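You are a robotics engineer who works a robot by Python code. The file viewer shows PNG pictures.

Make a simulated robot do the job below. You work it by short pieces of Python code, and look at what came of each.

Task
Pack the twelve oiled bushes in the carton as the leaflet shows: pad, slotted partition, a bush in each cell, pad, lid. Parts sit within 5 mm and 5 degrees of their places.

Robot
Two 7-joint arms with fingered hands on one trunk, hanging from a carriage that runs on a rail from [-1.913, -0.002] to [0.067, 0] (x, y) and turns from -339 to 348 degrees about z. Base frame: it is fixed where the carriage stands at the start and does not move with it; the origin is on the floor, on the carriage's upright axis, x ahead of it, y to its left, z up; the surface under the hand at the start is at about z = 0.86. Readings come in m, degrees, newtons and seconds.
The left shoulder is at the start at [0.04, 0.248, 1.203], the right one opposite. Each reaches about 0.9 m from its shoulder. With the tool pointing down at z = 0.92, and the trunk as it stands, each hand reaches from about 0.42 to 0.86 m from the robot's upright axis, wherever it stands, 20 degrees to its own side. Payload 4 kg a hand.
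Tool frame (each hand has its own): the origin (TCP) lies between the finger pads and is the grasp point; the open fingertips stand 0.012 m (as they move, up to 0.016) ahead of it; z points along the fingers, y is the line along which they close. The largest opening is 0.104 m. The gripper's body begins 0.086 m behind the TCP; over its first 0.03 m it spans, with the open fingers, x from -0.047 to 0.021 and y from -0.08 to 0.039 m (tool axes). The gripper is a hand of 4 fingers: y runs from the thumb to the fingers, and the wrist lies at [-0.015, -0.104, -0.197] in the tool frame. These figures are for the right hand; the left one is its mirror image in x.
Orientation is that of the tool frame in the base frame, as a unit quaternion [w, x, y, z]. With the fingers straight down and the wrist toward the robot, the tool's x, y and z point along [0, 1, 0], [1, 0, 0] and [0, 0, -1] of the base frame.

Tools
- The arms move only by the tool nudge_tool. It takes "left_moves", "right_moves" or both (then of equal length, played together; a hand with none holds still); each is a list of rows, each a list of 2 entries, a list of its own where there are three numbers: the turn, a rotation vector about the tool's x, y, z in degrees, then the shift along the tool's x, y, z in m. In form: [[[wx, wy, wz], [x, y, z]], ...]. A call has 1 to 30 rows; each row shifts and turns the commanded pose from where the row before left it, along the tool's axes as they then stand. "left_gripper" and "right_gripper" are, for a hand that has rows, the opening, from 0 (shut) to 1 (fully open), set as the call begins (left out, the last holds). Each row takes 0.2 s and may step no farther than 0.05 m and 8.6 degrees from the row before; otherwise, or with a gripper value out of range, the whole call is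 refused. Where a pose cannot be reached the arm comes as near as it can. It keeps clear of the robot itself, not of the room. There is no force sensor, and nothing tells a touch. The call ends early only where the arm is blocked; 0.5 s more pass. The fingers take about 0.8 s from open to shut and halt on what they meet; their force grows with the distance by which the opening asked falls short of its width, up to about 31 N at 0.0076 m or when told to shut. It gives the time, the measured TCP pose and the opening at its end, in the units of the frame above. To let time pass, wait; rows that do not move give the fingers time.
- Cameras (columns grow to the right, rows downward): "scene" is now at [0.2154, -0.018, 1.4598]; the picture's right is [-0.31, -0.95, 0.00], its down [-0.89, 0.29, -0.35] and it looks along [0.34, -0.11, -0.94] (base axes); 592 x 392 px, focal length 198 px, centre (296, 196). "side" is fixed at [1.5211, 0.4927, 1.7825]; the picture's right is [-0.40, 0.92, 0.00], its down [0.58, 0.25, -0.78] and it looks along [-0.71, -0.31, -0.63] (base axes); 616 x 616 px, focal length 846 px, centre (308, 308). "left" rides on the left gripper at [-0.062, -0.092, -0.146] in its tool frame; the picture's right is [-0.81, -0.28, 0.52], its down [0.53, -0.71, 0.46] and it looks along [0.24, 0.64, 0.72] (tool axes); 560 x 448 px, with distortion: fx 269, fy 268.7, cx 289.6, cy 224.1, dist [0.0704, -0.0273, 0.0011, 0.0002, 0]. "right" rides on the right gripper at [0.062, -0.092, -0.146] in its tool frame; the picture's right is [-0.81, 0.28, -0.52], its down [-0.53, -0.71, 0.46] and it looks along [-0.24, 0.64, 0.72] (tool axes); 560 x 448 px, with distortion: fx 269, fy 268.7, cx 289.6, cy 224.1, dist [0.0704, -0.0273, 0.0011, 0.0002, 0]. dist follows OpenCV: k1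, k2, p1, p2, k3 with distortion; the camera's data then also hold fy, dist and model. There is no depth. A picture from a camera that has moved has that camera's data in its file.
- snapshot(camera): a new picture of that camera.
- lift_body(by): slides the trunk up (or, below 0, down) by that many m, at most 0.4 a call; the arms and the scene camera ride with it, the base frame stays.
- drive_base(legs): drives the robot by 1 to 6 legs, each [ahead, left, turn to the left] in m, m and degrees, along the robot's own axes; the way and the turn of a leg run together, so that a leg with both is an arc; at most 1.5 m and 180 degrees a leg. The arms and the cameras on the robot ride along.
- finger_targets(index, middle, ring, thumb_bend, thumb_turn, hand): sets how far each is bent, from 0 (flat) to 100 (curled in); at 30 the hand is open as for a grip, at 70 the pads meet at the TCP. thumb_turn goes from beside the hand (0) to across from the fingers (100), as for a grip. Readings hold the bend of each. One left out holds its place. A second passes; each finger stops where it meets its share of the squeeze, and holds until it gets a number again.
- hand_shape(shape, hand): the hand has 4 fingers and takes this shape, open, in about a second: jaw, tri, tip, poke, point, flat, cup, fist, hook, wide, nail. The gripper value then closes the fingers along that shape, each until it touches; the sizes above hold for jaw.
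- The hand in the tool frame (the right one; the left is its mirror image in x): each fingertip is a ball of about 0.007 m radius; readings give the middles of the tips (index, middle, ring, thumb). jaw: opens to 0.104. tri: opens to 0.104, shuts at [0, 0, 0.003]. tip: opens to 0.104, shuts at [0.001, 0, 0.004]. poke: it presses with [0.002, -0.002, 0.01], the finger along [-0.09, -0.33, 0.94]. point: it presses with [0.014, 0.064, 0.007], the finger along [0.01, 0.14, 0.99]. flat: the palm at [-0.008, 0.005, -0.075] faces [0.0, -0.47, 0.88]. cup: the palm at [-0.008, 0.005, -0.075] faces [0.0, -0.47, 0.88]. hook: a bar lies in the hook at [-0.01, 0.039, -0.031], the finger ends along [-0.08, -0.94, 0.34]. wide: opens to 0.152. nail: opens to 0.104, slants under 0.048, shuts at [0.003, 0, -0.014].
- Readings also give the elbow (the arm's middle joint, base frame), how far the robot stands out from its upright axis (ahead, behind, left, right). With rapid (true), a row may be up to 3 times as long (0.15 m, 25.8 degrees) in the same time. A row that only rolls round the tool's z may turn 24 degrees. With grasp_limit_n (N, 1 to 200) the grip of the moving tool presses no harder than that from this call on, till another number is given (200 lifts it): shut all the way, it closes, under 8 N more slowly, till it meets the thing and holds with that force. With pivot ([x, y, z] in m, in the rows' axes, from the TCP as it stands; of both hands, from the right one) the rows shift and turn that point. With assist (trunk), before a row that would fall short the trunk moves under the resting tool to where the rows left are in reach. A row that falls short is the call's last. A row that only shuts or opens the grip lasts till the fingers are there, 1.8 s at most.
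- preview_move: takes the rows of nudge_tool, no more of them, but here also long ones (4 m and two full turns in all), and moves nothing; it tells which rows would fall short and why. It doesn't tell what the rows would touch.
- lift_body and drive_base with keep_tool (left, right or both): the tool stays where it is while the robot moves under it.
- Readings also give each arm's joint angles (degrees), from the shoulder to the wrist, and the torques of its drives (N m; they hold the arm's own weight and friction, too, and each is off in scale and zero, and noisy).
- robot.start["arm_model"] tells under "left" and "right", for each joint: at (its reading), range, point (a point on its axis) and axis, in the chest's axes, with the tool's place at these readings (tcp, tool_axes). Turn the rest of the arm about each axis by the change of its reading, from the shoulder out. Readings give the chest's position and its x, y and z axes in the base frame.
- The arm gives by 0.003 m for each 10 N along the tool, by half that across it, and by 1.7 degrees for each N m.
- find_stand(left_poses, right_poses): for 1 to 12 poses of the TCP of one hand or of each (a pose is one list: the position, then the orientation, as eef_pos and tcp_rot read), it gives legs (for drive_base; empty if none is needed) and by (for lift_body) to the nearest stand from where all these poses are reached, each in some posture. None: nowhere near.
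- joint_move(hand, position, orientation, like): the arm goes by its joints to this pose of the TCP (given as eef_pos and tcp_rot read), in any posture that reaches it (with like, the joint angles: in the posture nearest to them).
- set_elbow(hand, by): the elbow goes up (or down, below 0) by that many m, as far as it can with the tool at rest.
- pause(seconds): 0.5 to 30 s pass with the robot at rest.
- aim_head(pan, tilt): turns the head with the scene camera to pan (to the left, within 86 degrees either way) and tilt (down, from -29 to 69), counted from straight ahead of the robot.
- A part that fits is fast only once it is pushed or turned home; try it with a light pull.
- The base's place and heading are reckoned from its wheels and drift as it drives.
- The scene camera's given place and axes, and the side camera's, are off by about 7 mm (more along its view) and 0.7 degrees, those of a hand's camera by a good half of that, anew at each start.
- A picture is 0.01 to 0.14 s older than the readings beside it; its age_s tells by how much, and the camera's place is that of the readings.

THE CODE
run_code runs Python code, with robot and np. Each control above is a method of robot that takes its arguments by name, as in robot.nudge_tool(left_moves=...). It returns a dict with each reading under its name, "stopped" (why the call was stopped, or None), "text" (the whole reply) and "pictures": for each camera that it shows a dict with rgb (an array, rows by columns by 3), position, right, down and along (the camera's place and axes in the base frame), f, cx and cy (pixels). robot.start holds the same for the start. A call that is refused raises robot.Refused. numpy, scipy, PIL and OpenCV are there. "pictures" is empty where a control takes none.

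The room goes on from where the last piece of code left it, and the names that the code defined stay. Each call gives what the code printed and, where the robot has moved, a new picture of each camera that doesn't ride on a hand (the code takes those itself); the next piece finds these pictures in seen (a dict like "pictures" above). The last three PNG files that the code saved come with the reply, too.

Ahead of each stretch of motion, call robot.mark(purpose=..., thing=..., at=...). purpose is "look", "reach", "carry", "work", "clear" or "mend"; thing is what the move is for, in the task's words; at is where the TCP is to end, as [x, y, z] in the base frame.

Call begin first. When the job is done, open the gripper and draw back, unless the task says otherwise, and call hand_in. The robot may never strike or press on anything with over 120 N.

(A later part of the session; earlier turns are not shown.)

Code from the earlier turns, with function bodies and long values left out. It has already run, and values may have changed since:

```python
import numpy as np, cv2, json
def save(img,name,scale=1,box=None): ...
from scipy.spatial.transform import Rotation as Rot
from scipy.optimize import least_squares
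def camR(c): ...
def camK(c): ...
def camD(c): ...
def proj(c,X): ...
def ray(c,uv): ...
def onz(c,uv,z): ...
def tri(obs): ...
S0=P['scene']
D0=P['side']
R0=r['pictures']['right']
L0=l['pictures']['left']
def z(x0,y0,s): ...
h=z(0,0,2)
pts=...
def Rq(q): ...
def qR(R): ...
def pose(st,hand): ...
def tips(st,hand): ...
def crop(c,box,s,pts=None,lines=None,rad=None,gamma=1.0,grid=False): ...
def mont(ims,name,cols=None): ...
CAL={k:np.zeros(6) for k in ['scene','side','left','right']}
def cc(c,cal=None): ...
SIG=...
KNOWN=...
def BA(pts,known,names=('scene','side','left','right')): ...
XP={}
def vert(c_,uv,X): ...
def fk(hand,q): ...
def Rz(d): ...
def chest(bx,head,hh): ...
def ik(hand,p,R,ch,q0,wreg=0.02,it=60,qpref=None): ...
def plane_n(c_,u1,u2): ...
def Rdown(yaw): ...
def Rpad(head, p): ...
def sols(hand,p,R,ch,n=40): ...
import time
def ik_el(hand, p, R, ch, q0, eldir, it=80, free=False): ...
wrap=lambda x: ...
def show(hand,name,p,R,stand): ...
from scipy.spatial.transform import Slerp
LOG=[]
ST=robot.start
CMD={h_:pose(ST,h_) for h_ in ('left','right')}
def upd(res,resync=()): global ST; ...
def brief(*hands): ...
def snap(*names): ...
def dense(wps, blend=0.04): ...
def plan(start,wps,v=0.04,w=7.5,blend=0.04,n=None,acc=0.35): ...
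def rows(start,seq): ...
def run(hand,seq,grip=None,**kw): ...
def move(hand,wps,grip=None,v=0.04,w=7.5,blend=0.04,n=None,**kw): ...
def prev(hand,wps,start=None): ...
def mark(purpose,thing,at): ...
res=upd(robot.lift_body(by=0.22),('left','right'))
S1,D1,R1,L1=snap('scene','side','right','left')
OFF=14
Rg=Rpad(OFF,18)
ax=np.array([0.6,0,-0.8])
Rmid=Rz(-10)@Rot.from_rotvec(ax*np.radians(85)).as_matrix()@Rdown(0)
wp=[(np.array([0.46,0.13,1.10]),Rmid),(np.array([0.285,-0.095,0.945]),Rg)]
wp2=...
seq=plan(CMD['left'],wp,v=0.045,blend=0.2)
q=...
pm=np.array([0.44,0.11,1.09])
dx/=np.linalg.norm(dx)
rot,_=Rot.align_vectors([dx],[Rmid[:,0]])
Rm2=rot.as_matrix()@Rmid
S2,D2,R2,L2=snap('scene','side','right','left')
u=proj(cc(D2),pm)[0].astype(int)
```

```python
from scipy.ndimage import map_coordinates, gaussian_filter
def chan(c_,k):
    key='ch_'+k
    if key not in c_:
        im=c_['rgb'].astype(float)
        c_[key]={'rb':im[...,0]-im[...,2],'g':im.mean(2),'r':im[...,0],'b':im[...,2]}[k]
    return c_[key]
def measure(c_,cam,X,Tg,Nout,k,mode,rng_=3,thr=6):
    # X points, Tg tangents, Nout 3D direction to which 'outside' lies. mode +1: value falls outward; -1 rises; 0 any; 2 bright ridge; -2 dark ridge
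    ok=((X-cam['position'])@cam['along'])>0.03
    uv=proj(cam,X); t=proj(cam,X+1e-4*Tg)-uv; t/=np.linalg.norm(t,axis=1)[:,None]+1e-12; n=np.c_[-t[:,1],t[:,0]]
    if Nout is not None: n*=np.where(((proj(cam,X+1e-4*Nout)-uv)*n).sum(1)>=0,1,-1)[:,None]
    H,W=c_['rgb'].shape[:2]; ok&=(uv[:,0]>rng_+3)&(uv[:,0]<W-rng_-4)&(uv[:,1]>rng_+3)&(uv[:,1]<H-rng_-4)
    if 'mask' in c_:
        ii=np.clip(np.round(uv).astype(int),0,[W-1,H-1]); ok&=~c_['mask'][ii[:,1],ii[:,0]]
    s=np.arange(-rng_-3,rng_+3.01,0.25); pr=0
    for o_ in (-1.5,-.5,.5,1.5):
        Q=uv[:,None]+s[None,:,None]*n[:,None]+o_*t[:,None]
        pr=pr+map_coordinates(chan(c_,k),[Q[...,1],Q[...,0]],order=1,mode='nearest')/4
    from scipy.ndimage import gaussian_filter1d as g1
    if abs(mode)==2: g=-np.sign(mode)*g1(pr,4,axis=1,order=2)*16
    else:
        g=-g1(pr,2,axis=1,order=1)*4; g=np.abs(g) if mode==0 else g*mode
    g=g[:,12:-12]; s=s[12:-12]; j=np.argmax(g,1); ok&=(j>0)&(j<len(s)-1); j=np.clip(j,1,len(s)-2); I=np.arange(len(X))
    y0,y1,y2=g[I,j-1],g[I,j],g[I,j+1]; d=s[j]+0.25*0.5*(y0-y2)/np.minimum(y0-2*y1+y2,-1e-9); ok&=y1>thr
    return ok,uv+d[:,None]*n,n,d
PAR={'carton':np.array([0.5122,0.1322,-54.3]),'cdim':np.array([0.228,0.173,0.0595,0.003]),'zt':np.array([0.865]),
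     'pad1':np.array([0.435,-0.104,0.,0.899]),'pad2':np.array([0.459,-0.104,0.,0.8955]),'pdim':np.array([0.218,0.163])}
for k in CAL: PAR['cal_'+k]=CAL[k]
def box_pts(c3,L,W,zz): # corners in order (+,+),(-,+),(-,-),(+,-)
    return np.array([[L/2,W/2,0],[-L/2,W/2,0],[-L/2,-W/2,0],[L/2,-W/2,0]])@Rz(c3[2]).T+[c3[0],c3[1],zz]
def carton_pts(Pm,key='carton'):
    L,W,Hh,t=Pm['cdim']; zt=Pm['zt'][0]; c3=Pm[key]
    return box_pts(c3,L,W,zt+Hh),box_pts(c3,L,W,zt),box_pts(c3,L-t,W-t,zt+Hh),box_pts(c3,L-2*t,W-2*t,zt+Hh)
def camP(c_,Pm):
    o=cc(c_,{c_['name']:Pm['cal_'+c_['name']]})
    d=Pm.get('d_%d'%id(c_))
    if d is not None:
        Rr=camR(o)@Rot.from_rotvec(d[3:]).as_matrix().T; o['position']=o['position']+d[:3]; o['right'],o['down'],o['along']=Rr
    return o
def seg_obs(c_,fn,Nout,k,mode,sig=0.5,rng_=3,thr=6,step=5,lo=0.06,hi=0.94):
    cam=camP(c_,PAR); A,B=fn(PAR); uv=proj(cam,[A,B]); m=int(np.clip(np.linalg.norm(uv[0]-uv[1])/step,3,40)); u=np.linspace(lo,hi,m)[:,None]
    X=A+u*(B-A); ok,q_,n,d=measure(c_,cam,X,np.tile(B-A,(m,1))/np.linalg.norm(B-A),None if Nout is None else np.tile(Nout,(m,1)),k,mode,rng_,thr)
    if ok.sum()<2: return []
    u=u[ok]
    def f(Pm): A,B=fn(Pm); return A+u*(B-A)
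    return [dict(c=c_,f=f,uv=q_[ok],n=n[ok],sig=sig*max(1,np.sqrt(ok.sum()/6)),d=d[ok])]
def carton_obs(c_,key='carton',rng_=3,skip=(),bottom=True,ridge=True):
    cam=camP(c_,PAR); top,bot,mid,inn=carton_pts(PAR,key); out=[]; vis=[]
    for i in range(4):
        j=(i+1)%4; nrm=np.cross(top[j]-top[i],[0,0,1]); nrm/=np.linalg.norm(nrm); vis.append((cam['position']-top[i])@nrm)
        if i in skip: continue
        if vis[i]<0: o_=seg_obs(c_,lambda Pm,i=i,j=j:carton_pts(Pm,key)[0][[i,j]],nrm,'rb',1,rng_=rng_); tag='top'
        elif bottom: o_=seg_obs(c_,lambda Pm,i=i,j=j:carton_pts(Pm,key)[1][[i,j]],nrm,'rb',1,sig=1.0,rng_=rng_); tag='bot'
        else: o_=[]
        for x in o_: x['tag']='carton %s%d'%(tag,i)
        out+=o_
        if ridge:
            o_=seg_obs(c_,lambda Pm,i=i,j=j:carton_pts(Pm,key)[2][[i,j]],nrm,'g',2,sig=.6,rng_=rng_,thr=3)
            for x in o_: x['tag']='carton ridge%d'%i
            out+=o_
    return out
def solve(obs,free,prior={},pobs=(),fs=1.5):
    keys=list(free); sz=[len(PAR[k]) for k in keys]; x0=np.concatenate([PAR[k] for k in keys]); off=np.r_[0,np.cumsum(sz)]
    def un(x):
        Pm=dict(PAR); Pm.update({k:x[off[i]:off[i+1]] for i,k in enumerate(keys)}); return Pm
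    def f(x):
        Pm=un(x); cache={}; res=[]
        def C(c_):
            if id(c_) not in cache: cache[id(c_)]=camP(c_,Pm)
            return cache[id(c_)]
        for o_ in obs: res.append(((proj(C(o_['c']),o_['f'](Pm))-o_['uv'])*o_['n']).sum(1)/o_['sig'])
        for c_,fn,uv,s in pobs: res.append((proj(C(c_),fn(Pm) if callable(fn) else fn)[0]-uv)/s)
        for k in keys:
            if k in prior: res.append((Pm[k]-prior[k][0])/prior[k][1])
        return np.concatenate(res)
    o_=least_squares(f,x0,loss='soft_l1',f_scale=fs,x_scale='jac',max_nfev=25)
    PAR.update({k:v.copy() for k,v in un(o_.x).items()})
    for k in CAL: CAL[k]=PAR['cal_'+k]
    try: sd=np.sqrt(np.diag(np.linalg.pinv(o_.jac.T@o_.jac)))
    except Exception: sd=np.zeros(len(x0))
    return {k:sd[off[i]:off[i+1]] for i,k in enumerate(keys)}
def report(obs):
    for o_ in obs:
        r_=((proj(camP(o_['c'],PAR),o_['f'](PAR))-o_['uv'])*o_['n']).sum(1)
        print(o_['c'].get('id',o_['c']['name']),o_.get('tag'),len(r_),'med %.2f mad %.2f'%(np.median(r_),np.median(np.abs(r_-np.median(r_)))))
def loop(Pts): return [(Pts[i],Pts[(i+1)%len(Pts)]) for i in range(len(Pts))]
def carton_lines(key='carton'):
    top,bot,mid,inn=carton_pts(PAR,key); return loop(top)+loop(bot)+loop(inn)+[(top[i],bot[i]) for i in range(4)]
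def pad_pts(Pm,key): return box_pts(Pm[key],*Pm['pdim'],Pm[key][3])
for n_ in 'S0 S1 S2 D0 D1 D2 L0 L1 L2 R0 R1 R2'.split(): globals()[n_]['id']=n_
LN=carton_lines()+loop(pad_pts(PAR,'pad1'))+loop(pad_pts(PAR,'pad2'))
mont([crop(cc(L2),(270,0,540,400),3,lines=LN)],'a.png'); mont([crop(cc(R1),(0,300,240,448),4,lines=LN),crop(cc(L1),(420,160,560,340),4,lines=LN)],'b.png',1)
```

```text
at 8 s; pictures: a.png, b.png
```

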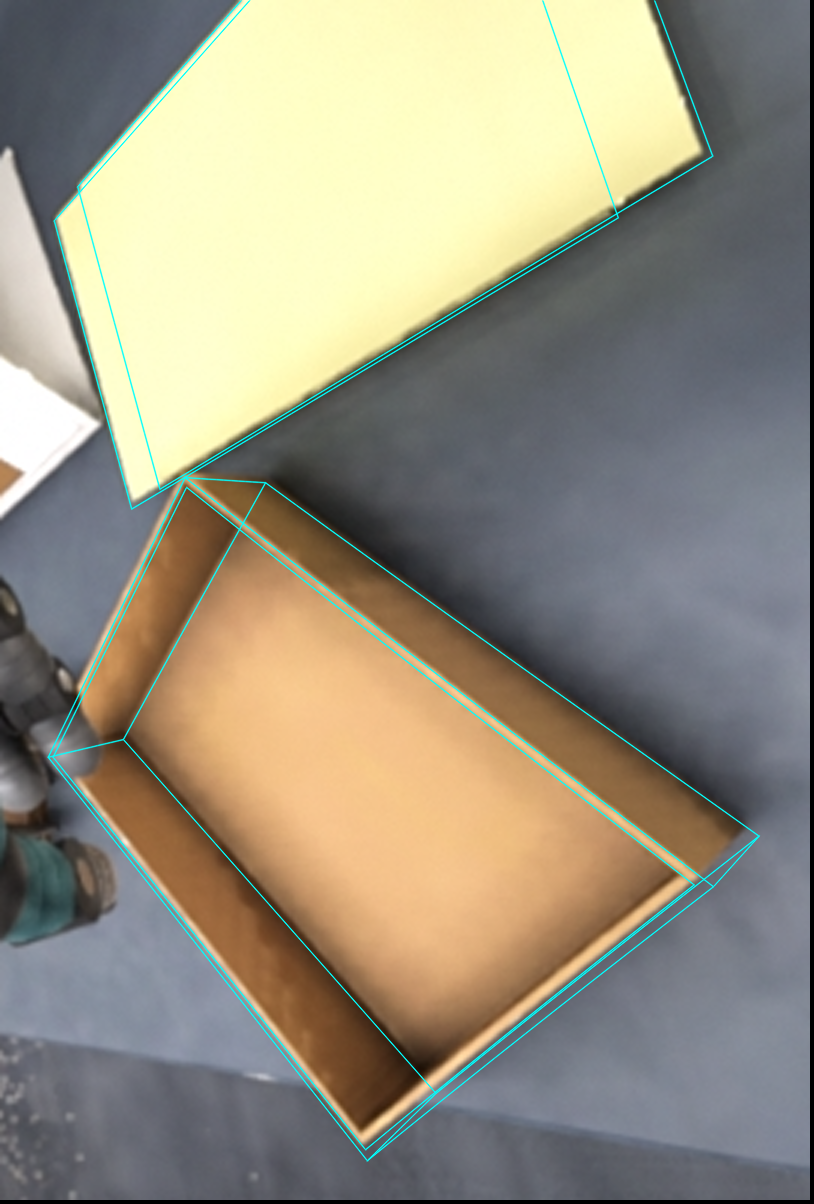

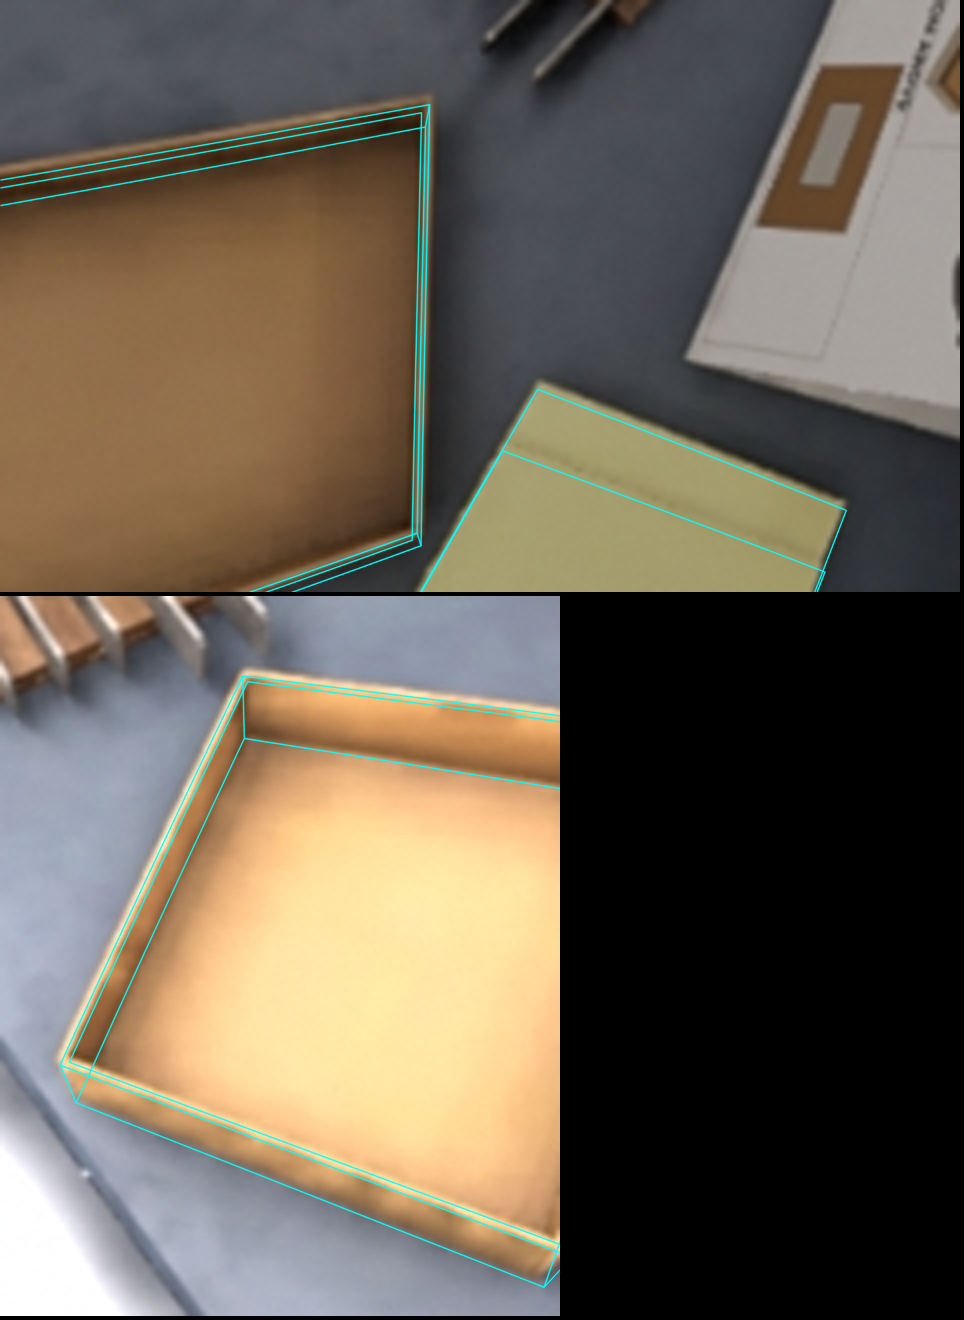

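```python
def pad_obs(c_,key,edges,rng_=3):
    out=[];Pp=pad_pts(PAR,key)
    for i in edges:
        j=(i+1)%4; nrm=np.cross(Pp[j]-Pp[i],[0,0,1]); nrm/=np.linalg.norm(nrm)
        o_=seg_obs(c_,lambda Pm,i=i,j=j:pad_pts(Pm,key)[[i,j]],nrm,'r',1,sig=.7,rng_=rng_,thr=12)
        for x in o_: x['tag']=key+str(i)
        out+=o_
    return out
# pad edges: 0 = +y long edge, 1 = -x end, 2 = -y long edge, 3 = +x end
def polymask(c_,*polys):
    m=np.zeros(c_['rgb'].shape[:2],np.uint8)
    for p_ in polys: cv2.fillPoly(m,[np.array(p_,np.int32)],1)
    c_['mask']=m>0
HANDMASK_L=[(0,170),(30,180),(150,150),(190,140),(240,148),(280,185),(310,240),(318,305),(290,325),(230,330),(170,300),(110,370),(70,430),(50,448),(0,448)]
polymask(L2,HANDMASK_L)
polymask(D0,[(0,270),(113,170),(222,328),(90,530)],[(272,270),(300,270),(300,320),(272,320)]) 
pts['leaflet top'].append((L2,h(217,21))); pts['leaflet low']+=[(L2,h(608,281)),(R1,h(343,778))]; pts['leaflet top'].append((R1,h(596,826)))
pts['leaflet far low']+=[(R1,h(474,464)),(L1,h(873,178))]; pts['gtray1']+=[(R1,h(500,324)),(L1,h(732,148))]
zq=z(u[0]-60,u[1]-130,6); t2=tips(L2['st'],'left')
KNOWN+=[(D2,t2[1],zq(313,811),1),(D2,t2[3],zq(432,773),1),(L2,t2[0],h(591,505),1),(L2,t2[1],h(554,524),1)]
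use=[k for k in pts if len(pts[k])>1 and not k.startswith(('carton','pad'))]
for k in use: PAR['X_'+k]=XP[k].copy()
POBS=[(c_,(lambda Pm,k=k:Pm['X_'+k]),np.array(uv),0.7) for k in use for c_,uv in pts[k]]+[(c_,X,np.array(uv),s) for c_,X,uv,s in KNOWN]
PRI={'cal_'+k:(0,SIG[k]) for k in CAL}
PRI['cdim']=(np.array([0.228,0.173,0.06,0.003]),np.array([.005,.005,.005,.001]))
def addnoise(c_,sp=0.0007,sr=0.12):
    k='d_%d'%id(c_); PAR.setdefault(k,np.zeros(6)); PRI[k]=(0,np.r_[[sp]*3,[np.radians(sr)]*3]); return k
NK=[addnoise(c_) for c_ in (L0,L1,L2,R0,R1)]+[addnoise(c_,.0005,.05) for c_ in (S0,S1)]
t0=time.time()
for rg in (5,2):
    OBS=[]
    for c_ in (S0,S1,D0,L0,L1,L2,R0,R1): OBS+=carton_obs(c_,rng_=rg if c_['name'] in('left','right') else 2)
    for c_ in (S0,S1,D0,L2,R1,R0): OBS+=pad_obs(c_,'pad1',[0,1,2],rg)+pad_obs(c_,'pad2',[3],rg)
    PRI['pad2']=(np.array([0.459,PAR['pad1'][1],PAR['pad1'][2],PAR['pad1'][3]-.003]),np.array([.01,.001,.3,.001]))
    sd=solve(OBS,['cal_'+k for k in CAL]+['carton','cdim','zt','pad1','pad2','pdim']+NK+['X_'+k for k in use],PRI,POBS)
print(time.time()-t0)
for k in ['carton','cdim','zt','pad1','pad2','pdim']: print(k,PAR[k],sd[k])
for k in CAL: print(k,CAL[k][:3]*1000,np.degrees(CAL[k][3:]),sd['cal_'+k][:3]*1000)
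for k in NK: print(PAR[k][:3]*1000,np.degrees(PAR[k][3:]))
report(OBS)
```

```text
82.30917525291443
carton [  0.5125   0.1306 -54.1289] [0.0007 0.0005 0.1341]
cdim [0.2312 0.1741 0.06   0.0033] [0.0004 0.0004 0.0008 0.0002]
zt [0.8634] [0.001]
pad1 [ 0.4366 -0.1082  0.1177  0.8957] [0.0102 0.0008 0.2126 0.001 ]
pad2 [ 0.459  -0.108   0.1756  0.8926] [0.01   0.001  0.2196 0.0008]
pdim [0.2224 0.1649] [0.0201 0.0006]
scene [  5.0635   0.5844 -15.9216] [-0.2001  0.3736  0.1671] [2.0834 2.1427 1.3841]
side [10.1001 -1.6553 -8.5387] [0.2065 0.8011 0.239 ] [3.1294 2.6266 2.4671]
left [-0.4068  1.9694 -7.4316] [-0.0061 -0.0207  0.3261] [0.8684 0.8153 1.0236]
right [ 2.8292 -2.8089 -4.5727] [-0.0318  0.1531  0.365 ] [1.3369 1.2364 1.3291]
[ 0.4415  0.2753 -0.0169] [-0.0222 -0.0232 -0.0726]
[-0.1366 -0.0374 -0.0513] [ 0.0116 -0.0038  0.0591]
[-0.3859  0.1885  0.0732] [ 0.0072 -0.0027  0.0337]
[0.2646 0.04   0.4973] [ 0.0215 -0.0935 -0.0551]
[-0.21   -0.0509 -0.3635] [-0.0282  0.1074  0.083 ]
[0.0482 0.0395 0.1953] [ 0.0102 -0.0191  0.0037]
[-0.0636 -0.0592 -0.1799] [-0.0092  0.0176 -0.0023]
S0 carton top0 15 med 0.05 mad 0.08
S0 carton ridge0 14 med 0.09 mad 0.02
S0 carton top1 10 med -0.25 mad 0.05
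S0 carton ridge1 10 med 0.09 mad 0.05
S0 carton bot2 14 med 0.18 mad 0.05
S0 carton ridge2 15 med 0.25 mad 0.14
S0 carton top3 9 med -0.16 mad 0.09
S0 carton ridge3 9 med 0.09 mad 0.02
S1 carton top0 11 med 0.06 mad 0.08
S1 carton ridge0 11 med 0.01 mad 0.05
S1 carton top1 8 med -0.18 mad 0.08
S1 carton ridge1 8 med 0.01 mad 0.08
S1 carton bot2 11 med 0.08 mad 0.05
S1 carton ridge2 11 med 0.30 mad 0.17
S1 carton top3 7 med -0.15 mad 0.06
S1 carton ridge3 7 med -0.03 mad 0.08
D0 carton bot0 28 med -0.23 mad 0.06
D0 carton ridge0 28 med 0.14 mad 0.05
D0 carton top1 14 med -0.08 mad 0.07
D0 carton ridge1 14 med 0.18 mad 0.01
D0 carton top2 22 med -0.19 mad 0.05
D0 carton ridge2 22 med 0.12 mad 0.04
D0 carton bot3 12 med 0.14 mad 0.03
D0 carton ridge3 5 med 0.19 mad 0.06
L0 carton top0 29 med 1.38 mad 0.07
L0 carton ridge0 29 med -0.57 mad 0.05
L0 carton bot1 31 med 0.32 mad 0.05
L0 carton ridge1 33 med 0.05 mad 0.05
L0 carton top3 17 med 1.06 mad 0.42
L0 carton ridge3 17 med -0.30 mad 0.06
L1 carton top0 21 med -0.15 mad 0.05
L1 carton ridge0 21 med 0.05 mad 0.03
L1 carton bot1 24 med 0.17 mad 0.05
L1 carton ridge1 26 med -0.12 mad 0.04
L1 carton top3 16 med -0.03 mad 0.06
L1 carton ridge3 16 med 0.08 mad 0.12
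L2 carton top0 21 med 0.03 mad 0.04
L2 carton ridge0 21 med -0.03 mad 0.02
L2 carton top1 28 med -0.03 mad 0.03
L2 carton ridge1 28 med 0.06 mad 0.10
L2 carton bot2 39 med -0.17 mad 0.06
L2 carton ridge2 40 med -0.10 mad 0.03
L2 carton top3 13 med -0.05 mad 0.07
L2 carton ridge3 13 med 0.05 mad 0.06
R0 carton top0 17 med -0.08 mad 0.04
R0 carton ridge0 17 med -0.12 mad 0.03
R0 carton top3 32 med -0.04 mad 0.14
R0 carton ridge3 31 med -0.08 mad 0.06
R1 carton top0 23 med -0.09 mad 0.06
R1 carton ridge0 22 med 0.02 mad 0.02
R1 carton top2 4 med -0.09 mad 0.01
R1 carton ridge2 5 med 0.18 mad 0.02
R1 carton top3 22 med -0.12 mad 0.04
R1 carton ridge3 21 med 0.13 mad 0.06
S0 pad10 13 med 0.02 mad 0.05
S0 pad11 10 med -0.06 mad 0.04
S0 pad12 13 med 0.13 mad 0.05
S0 pad23 9 med -0.21 mad 0.02
S1 pad10 10 med 0.09 mad 0.08
S1 pad11 8 med -0.20 mad 0.03
S1 pad12 10 med -0.12 mad 0.02
S1 pad23 7 med -0.17 mad 0.09
D0 pad10 12 med -0.47 mad 0.46
D0 pad11 16 med -0.20 mad 0.02
D0 pad12 15 med -0.18 mad 0.09
D0 pad23 11 med -0.27 mad 0.05
L2 pad10 40 med -0.07 mad 0.35
L2 pad11 8 med 0.12 mad 0.07
L2 pad12 18 med 0.11 mad 0.03
L2 pad23 19 med -0.11 mad 0.07
R1 pad10 8 med 0.07 mad 0.14
R1 pad23 16 med 0.23 mad 0.09
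R0 pad10 3 med 0.05 mad 0.02
R0 pad23 22 med 0.08 mad 0.06
at 8 s; pictures: none, as the robot has not moved
```

```python
Rg=Rpad(OFF,24); pg=np.array([0.3365,-0.088,0.8984]); hd=Rz(OFF)[:,0]
ppre=pg-0.04*hd+[0,0,0.012]
mark('reach','first pad',ppre)
move('left',[(pg-0.055*hd+[0,0.02,0.075],Rg),(ppre,Rg)],v=[0.045,0.025],blend=0.06); brief('left')
S3,D3,L3=snap('scene','side','left')
LN=loop(pad_pts(PAR,'pad1'))+loop(pad_pts(PAR,'pad2'))
uu=proj(cc(D3),ppre)[0].astype(int)
mont([crop(cc(D3),(uu[0]-80,uu[1]-80,uu[0]+80,uu[1]+50),7,tips(ST,'left'),rad=.007,gamma=.7)],'a.png');mont([crop(cc(L3),(0,0,560,448),2,tips(ST,'left'),LN,rad=.007)],'b.png')
```

```text
t 11.6 base [-0.0022, -0.0027, -0.1] chest [-0.0002, -0.0001, 1.4222] out [0.712, 0.094, 0.308, 0.395]
left [ 0.2993 -0.0974  0.9118] err mm [1.6 0.3 1.4] deg [-0.06  0.06  0.1 ] w 0.0167 q [34.6, -3.5, -102.8, 87.1, 8.6, -95.6, -64.8] el [0.2154, 0.2013, 1.1564]
   tips [[-0.0072, 0.0152, 0.0041], [0.0082, 0.0161, 0.004], [0.0255, -0.0074, -0.0548], [-0.0005, -0.0159, 0.0037]] [64.0, 63.0, 95.0, 64.0, 100.0]
at 12 s; pictures: scene, side, a.png, b.png
```

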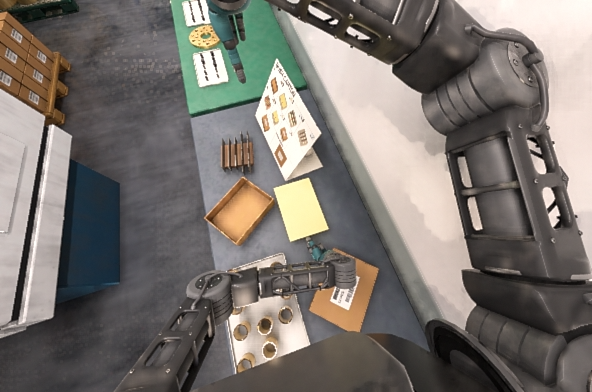

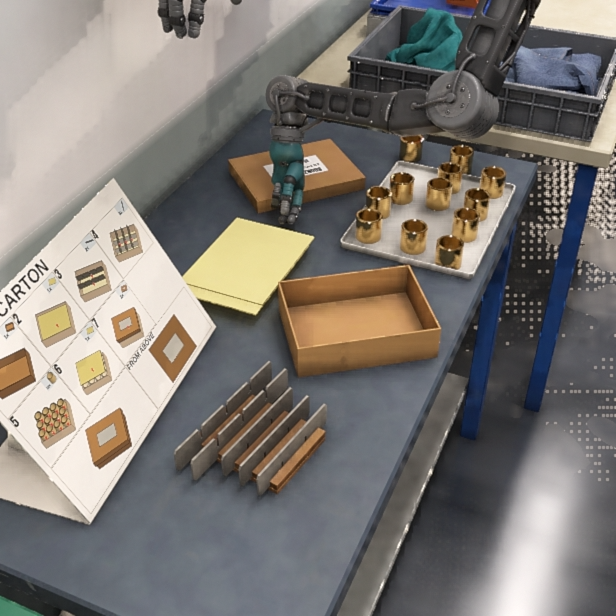

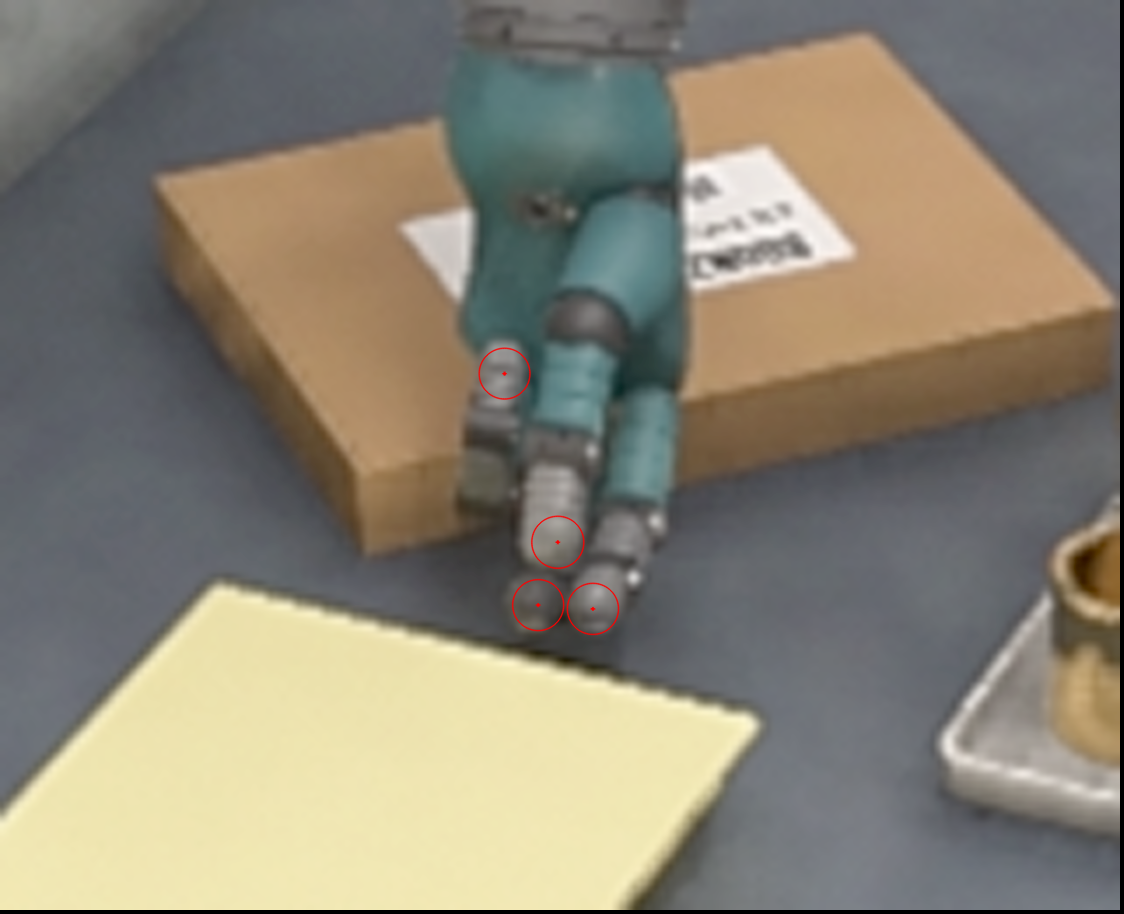

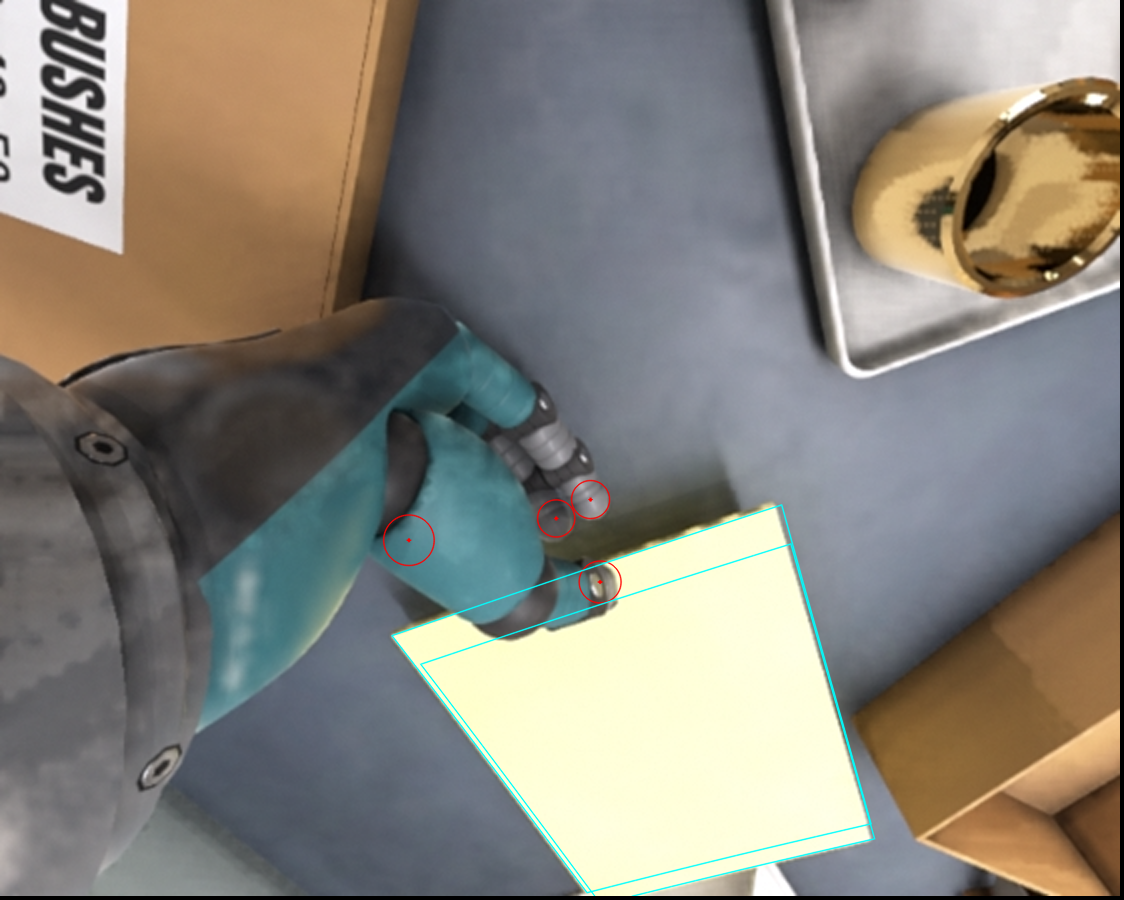

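```python
CMD['left']=(CMD['left'][0]+[0.0013,0.0004,0.0012],CMD['left'][1])
mark('reach','first pad',pg)
move('left',[(pg-0.024*hd,Rg),(pg,Rg)],v=0.015,blend=0.012); brief('left')
D4,L4=snap('side','left')
run('left',[CMD['left']],grip=0.0); brief('left')
D5,L5=snap('side','left')
uu=proj(cc(D3),pg)[0].astype(int)
mont([crop(cc(x),(uu[0]-70,uu[1]-50,uu[0]+50,uu[1]+100),5,gamma=.7) for x in (D4,D5)],'a.png');mont([crop(cc(x),(180,150,480,448),2,tips(x['st'],'left'),LN,rad=.007) for x in (L4,L5)],'b.png')
```

```text
t 12.8 base [-0.0022, -0.0027, -0.1] chest [-0.0002, -0.0, 1.4224] out [0.711, 0.094, 0.306, 0.395]
left [ 0.3364 -0.087   0.8981] err mm [-0.1  1.  -0.3] deg [-0.08  0.2   0.11] w 0.0167 q [31.0, -1.2, -95.6, 83.8, 3.6, -91.3, -72.3] el [0.2023, 0.2092, 1.1439]
   tips [[-0.0072, 0.0152, 0.0041], [0.0082, 0.0161, 0.004], [0.0255, -0.0074, -0.0548], [-0.0005, -0.0159, 0.0037]] [64.0, 63.0, 95.0, 64.0, 100.0]
t 14.3 base [-0.0022, -0.0027, -0.1] chest [-0.0002, -0.0001, 1.4224] out [0.711, 0.094, 0.306, 0.395]
left [ 0.3363 -0.0874  0.8984] err mm [-0.2  0.6  0. ] deg [-0.11  0.06 -0.12] w 0.0 q [31.0, -1.2, -95.7, 83.8, 3.5, -91.4, -72.2] el [0.2023, 0.2092, 1.1439]
   tips [[-0.009, 0.0062, 0.0037], [0.0091, 0.0064, 0.0047], [0.0252, -0.0067, -0.0604], [0.0013, -0.0052, 0.0017]] [70.0, 70.0, 98.0, 70.0, 100.0]
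at 14 s; pictures: scene, side, a.png, b.png
```

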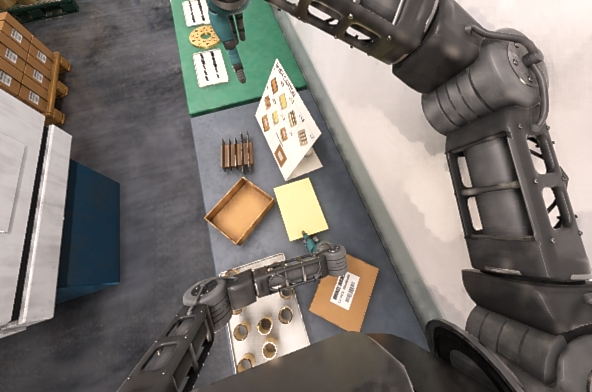

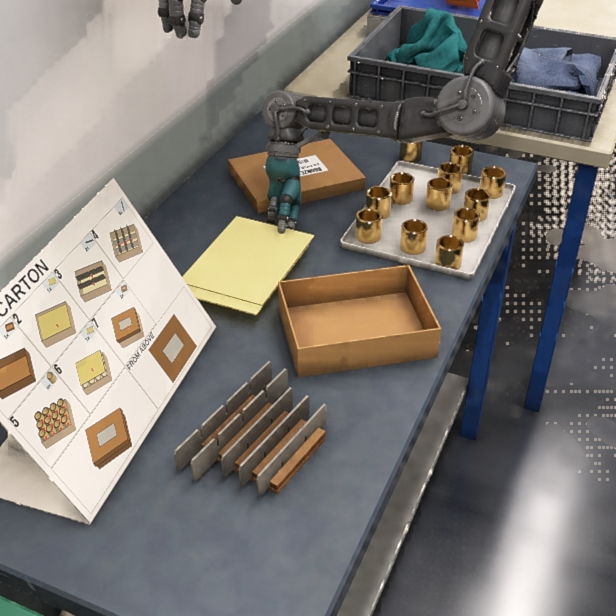

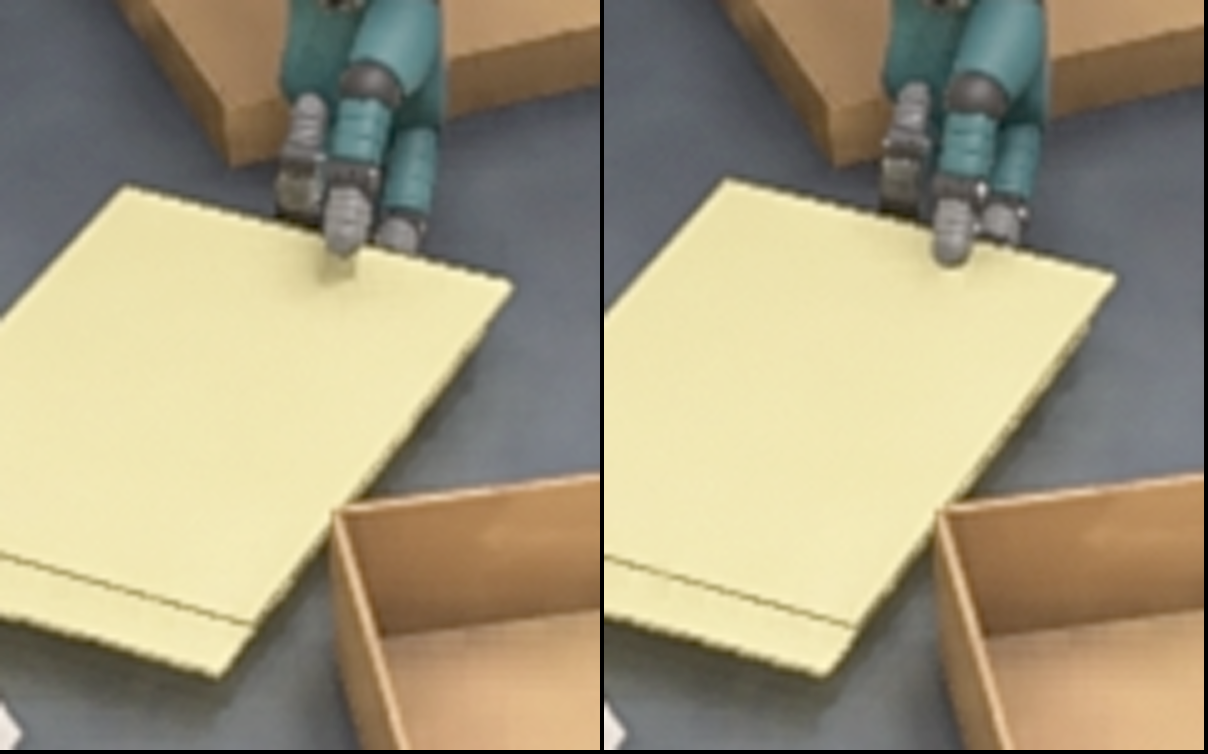

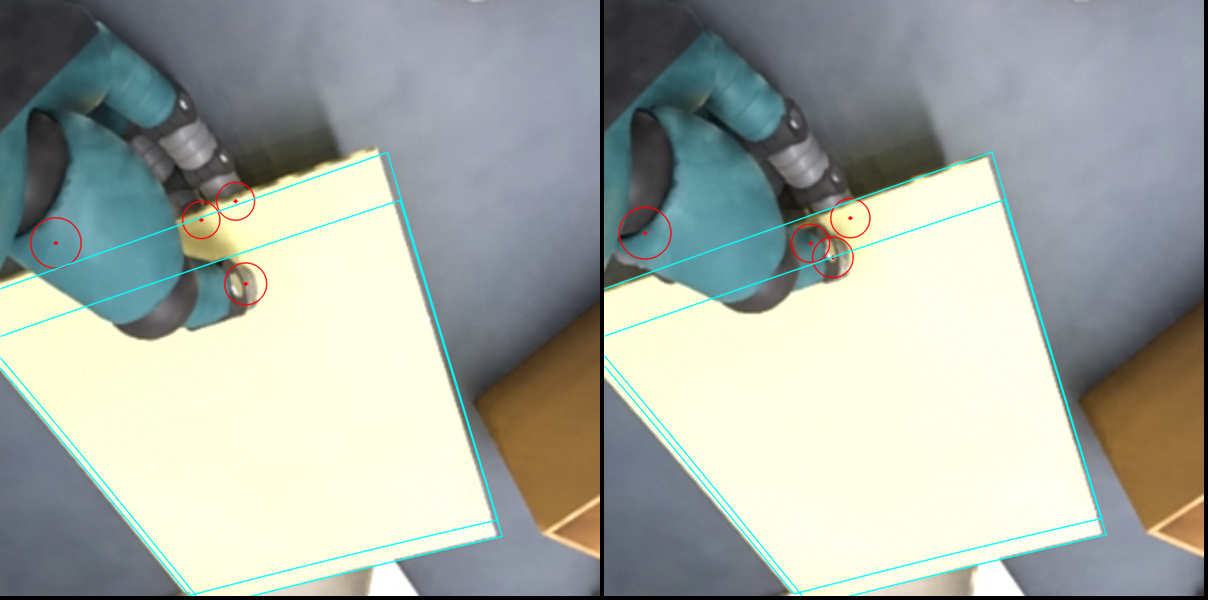

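```python
plift=np.array([0.345,-0.07,0.985])
mark('carry','first pad',plift)
move('left',[(pg+[0,0,0.03],Rpad(OFF,10)),(plift,Rpad(OFF-3,4))],v=0.02,w=4,blend=0.02); brief('left')
S6,D6,L6=snap('scene','side','left')
mont([crop(cc(D6),(160,90,400,340),4,gamma=.8)],'a.png');mont([crop(cc(L6),(0,0,560,448),2,tips(ST,'left'),rad=.007)],'b.png')
```

```text
t 16.7 base [-0.0022, -0.0027, -0.1] chest [-0.0002, -0.0, 1.4219] out [0.712, 0.094, 0.309, 0.395]
left [ 0.3448 -0.069   0.9853] err mm [-0.2  1.   0.3] deg [0.14 0.16 0.13] w 0.0 q [30.3, 1.8, -98.5, 94.9, -17.2, -103.9, -75.5] el [0.1975, 0.2277, 1.1395]
   tips [[-0.0075, 0.0064, 0.0026], [0.0091, 0.0064, 0.0047], [0.0258, -0.0048, -0.0656], [0.0003, -0.0057, 0.0018]] [70.0, 70.0, 100.0, 70.0, 100.0]
at 17 s; pictures: scene, side, a.png, b.png
```

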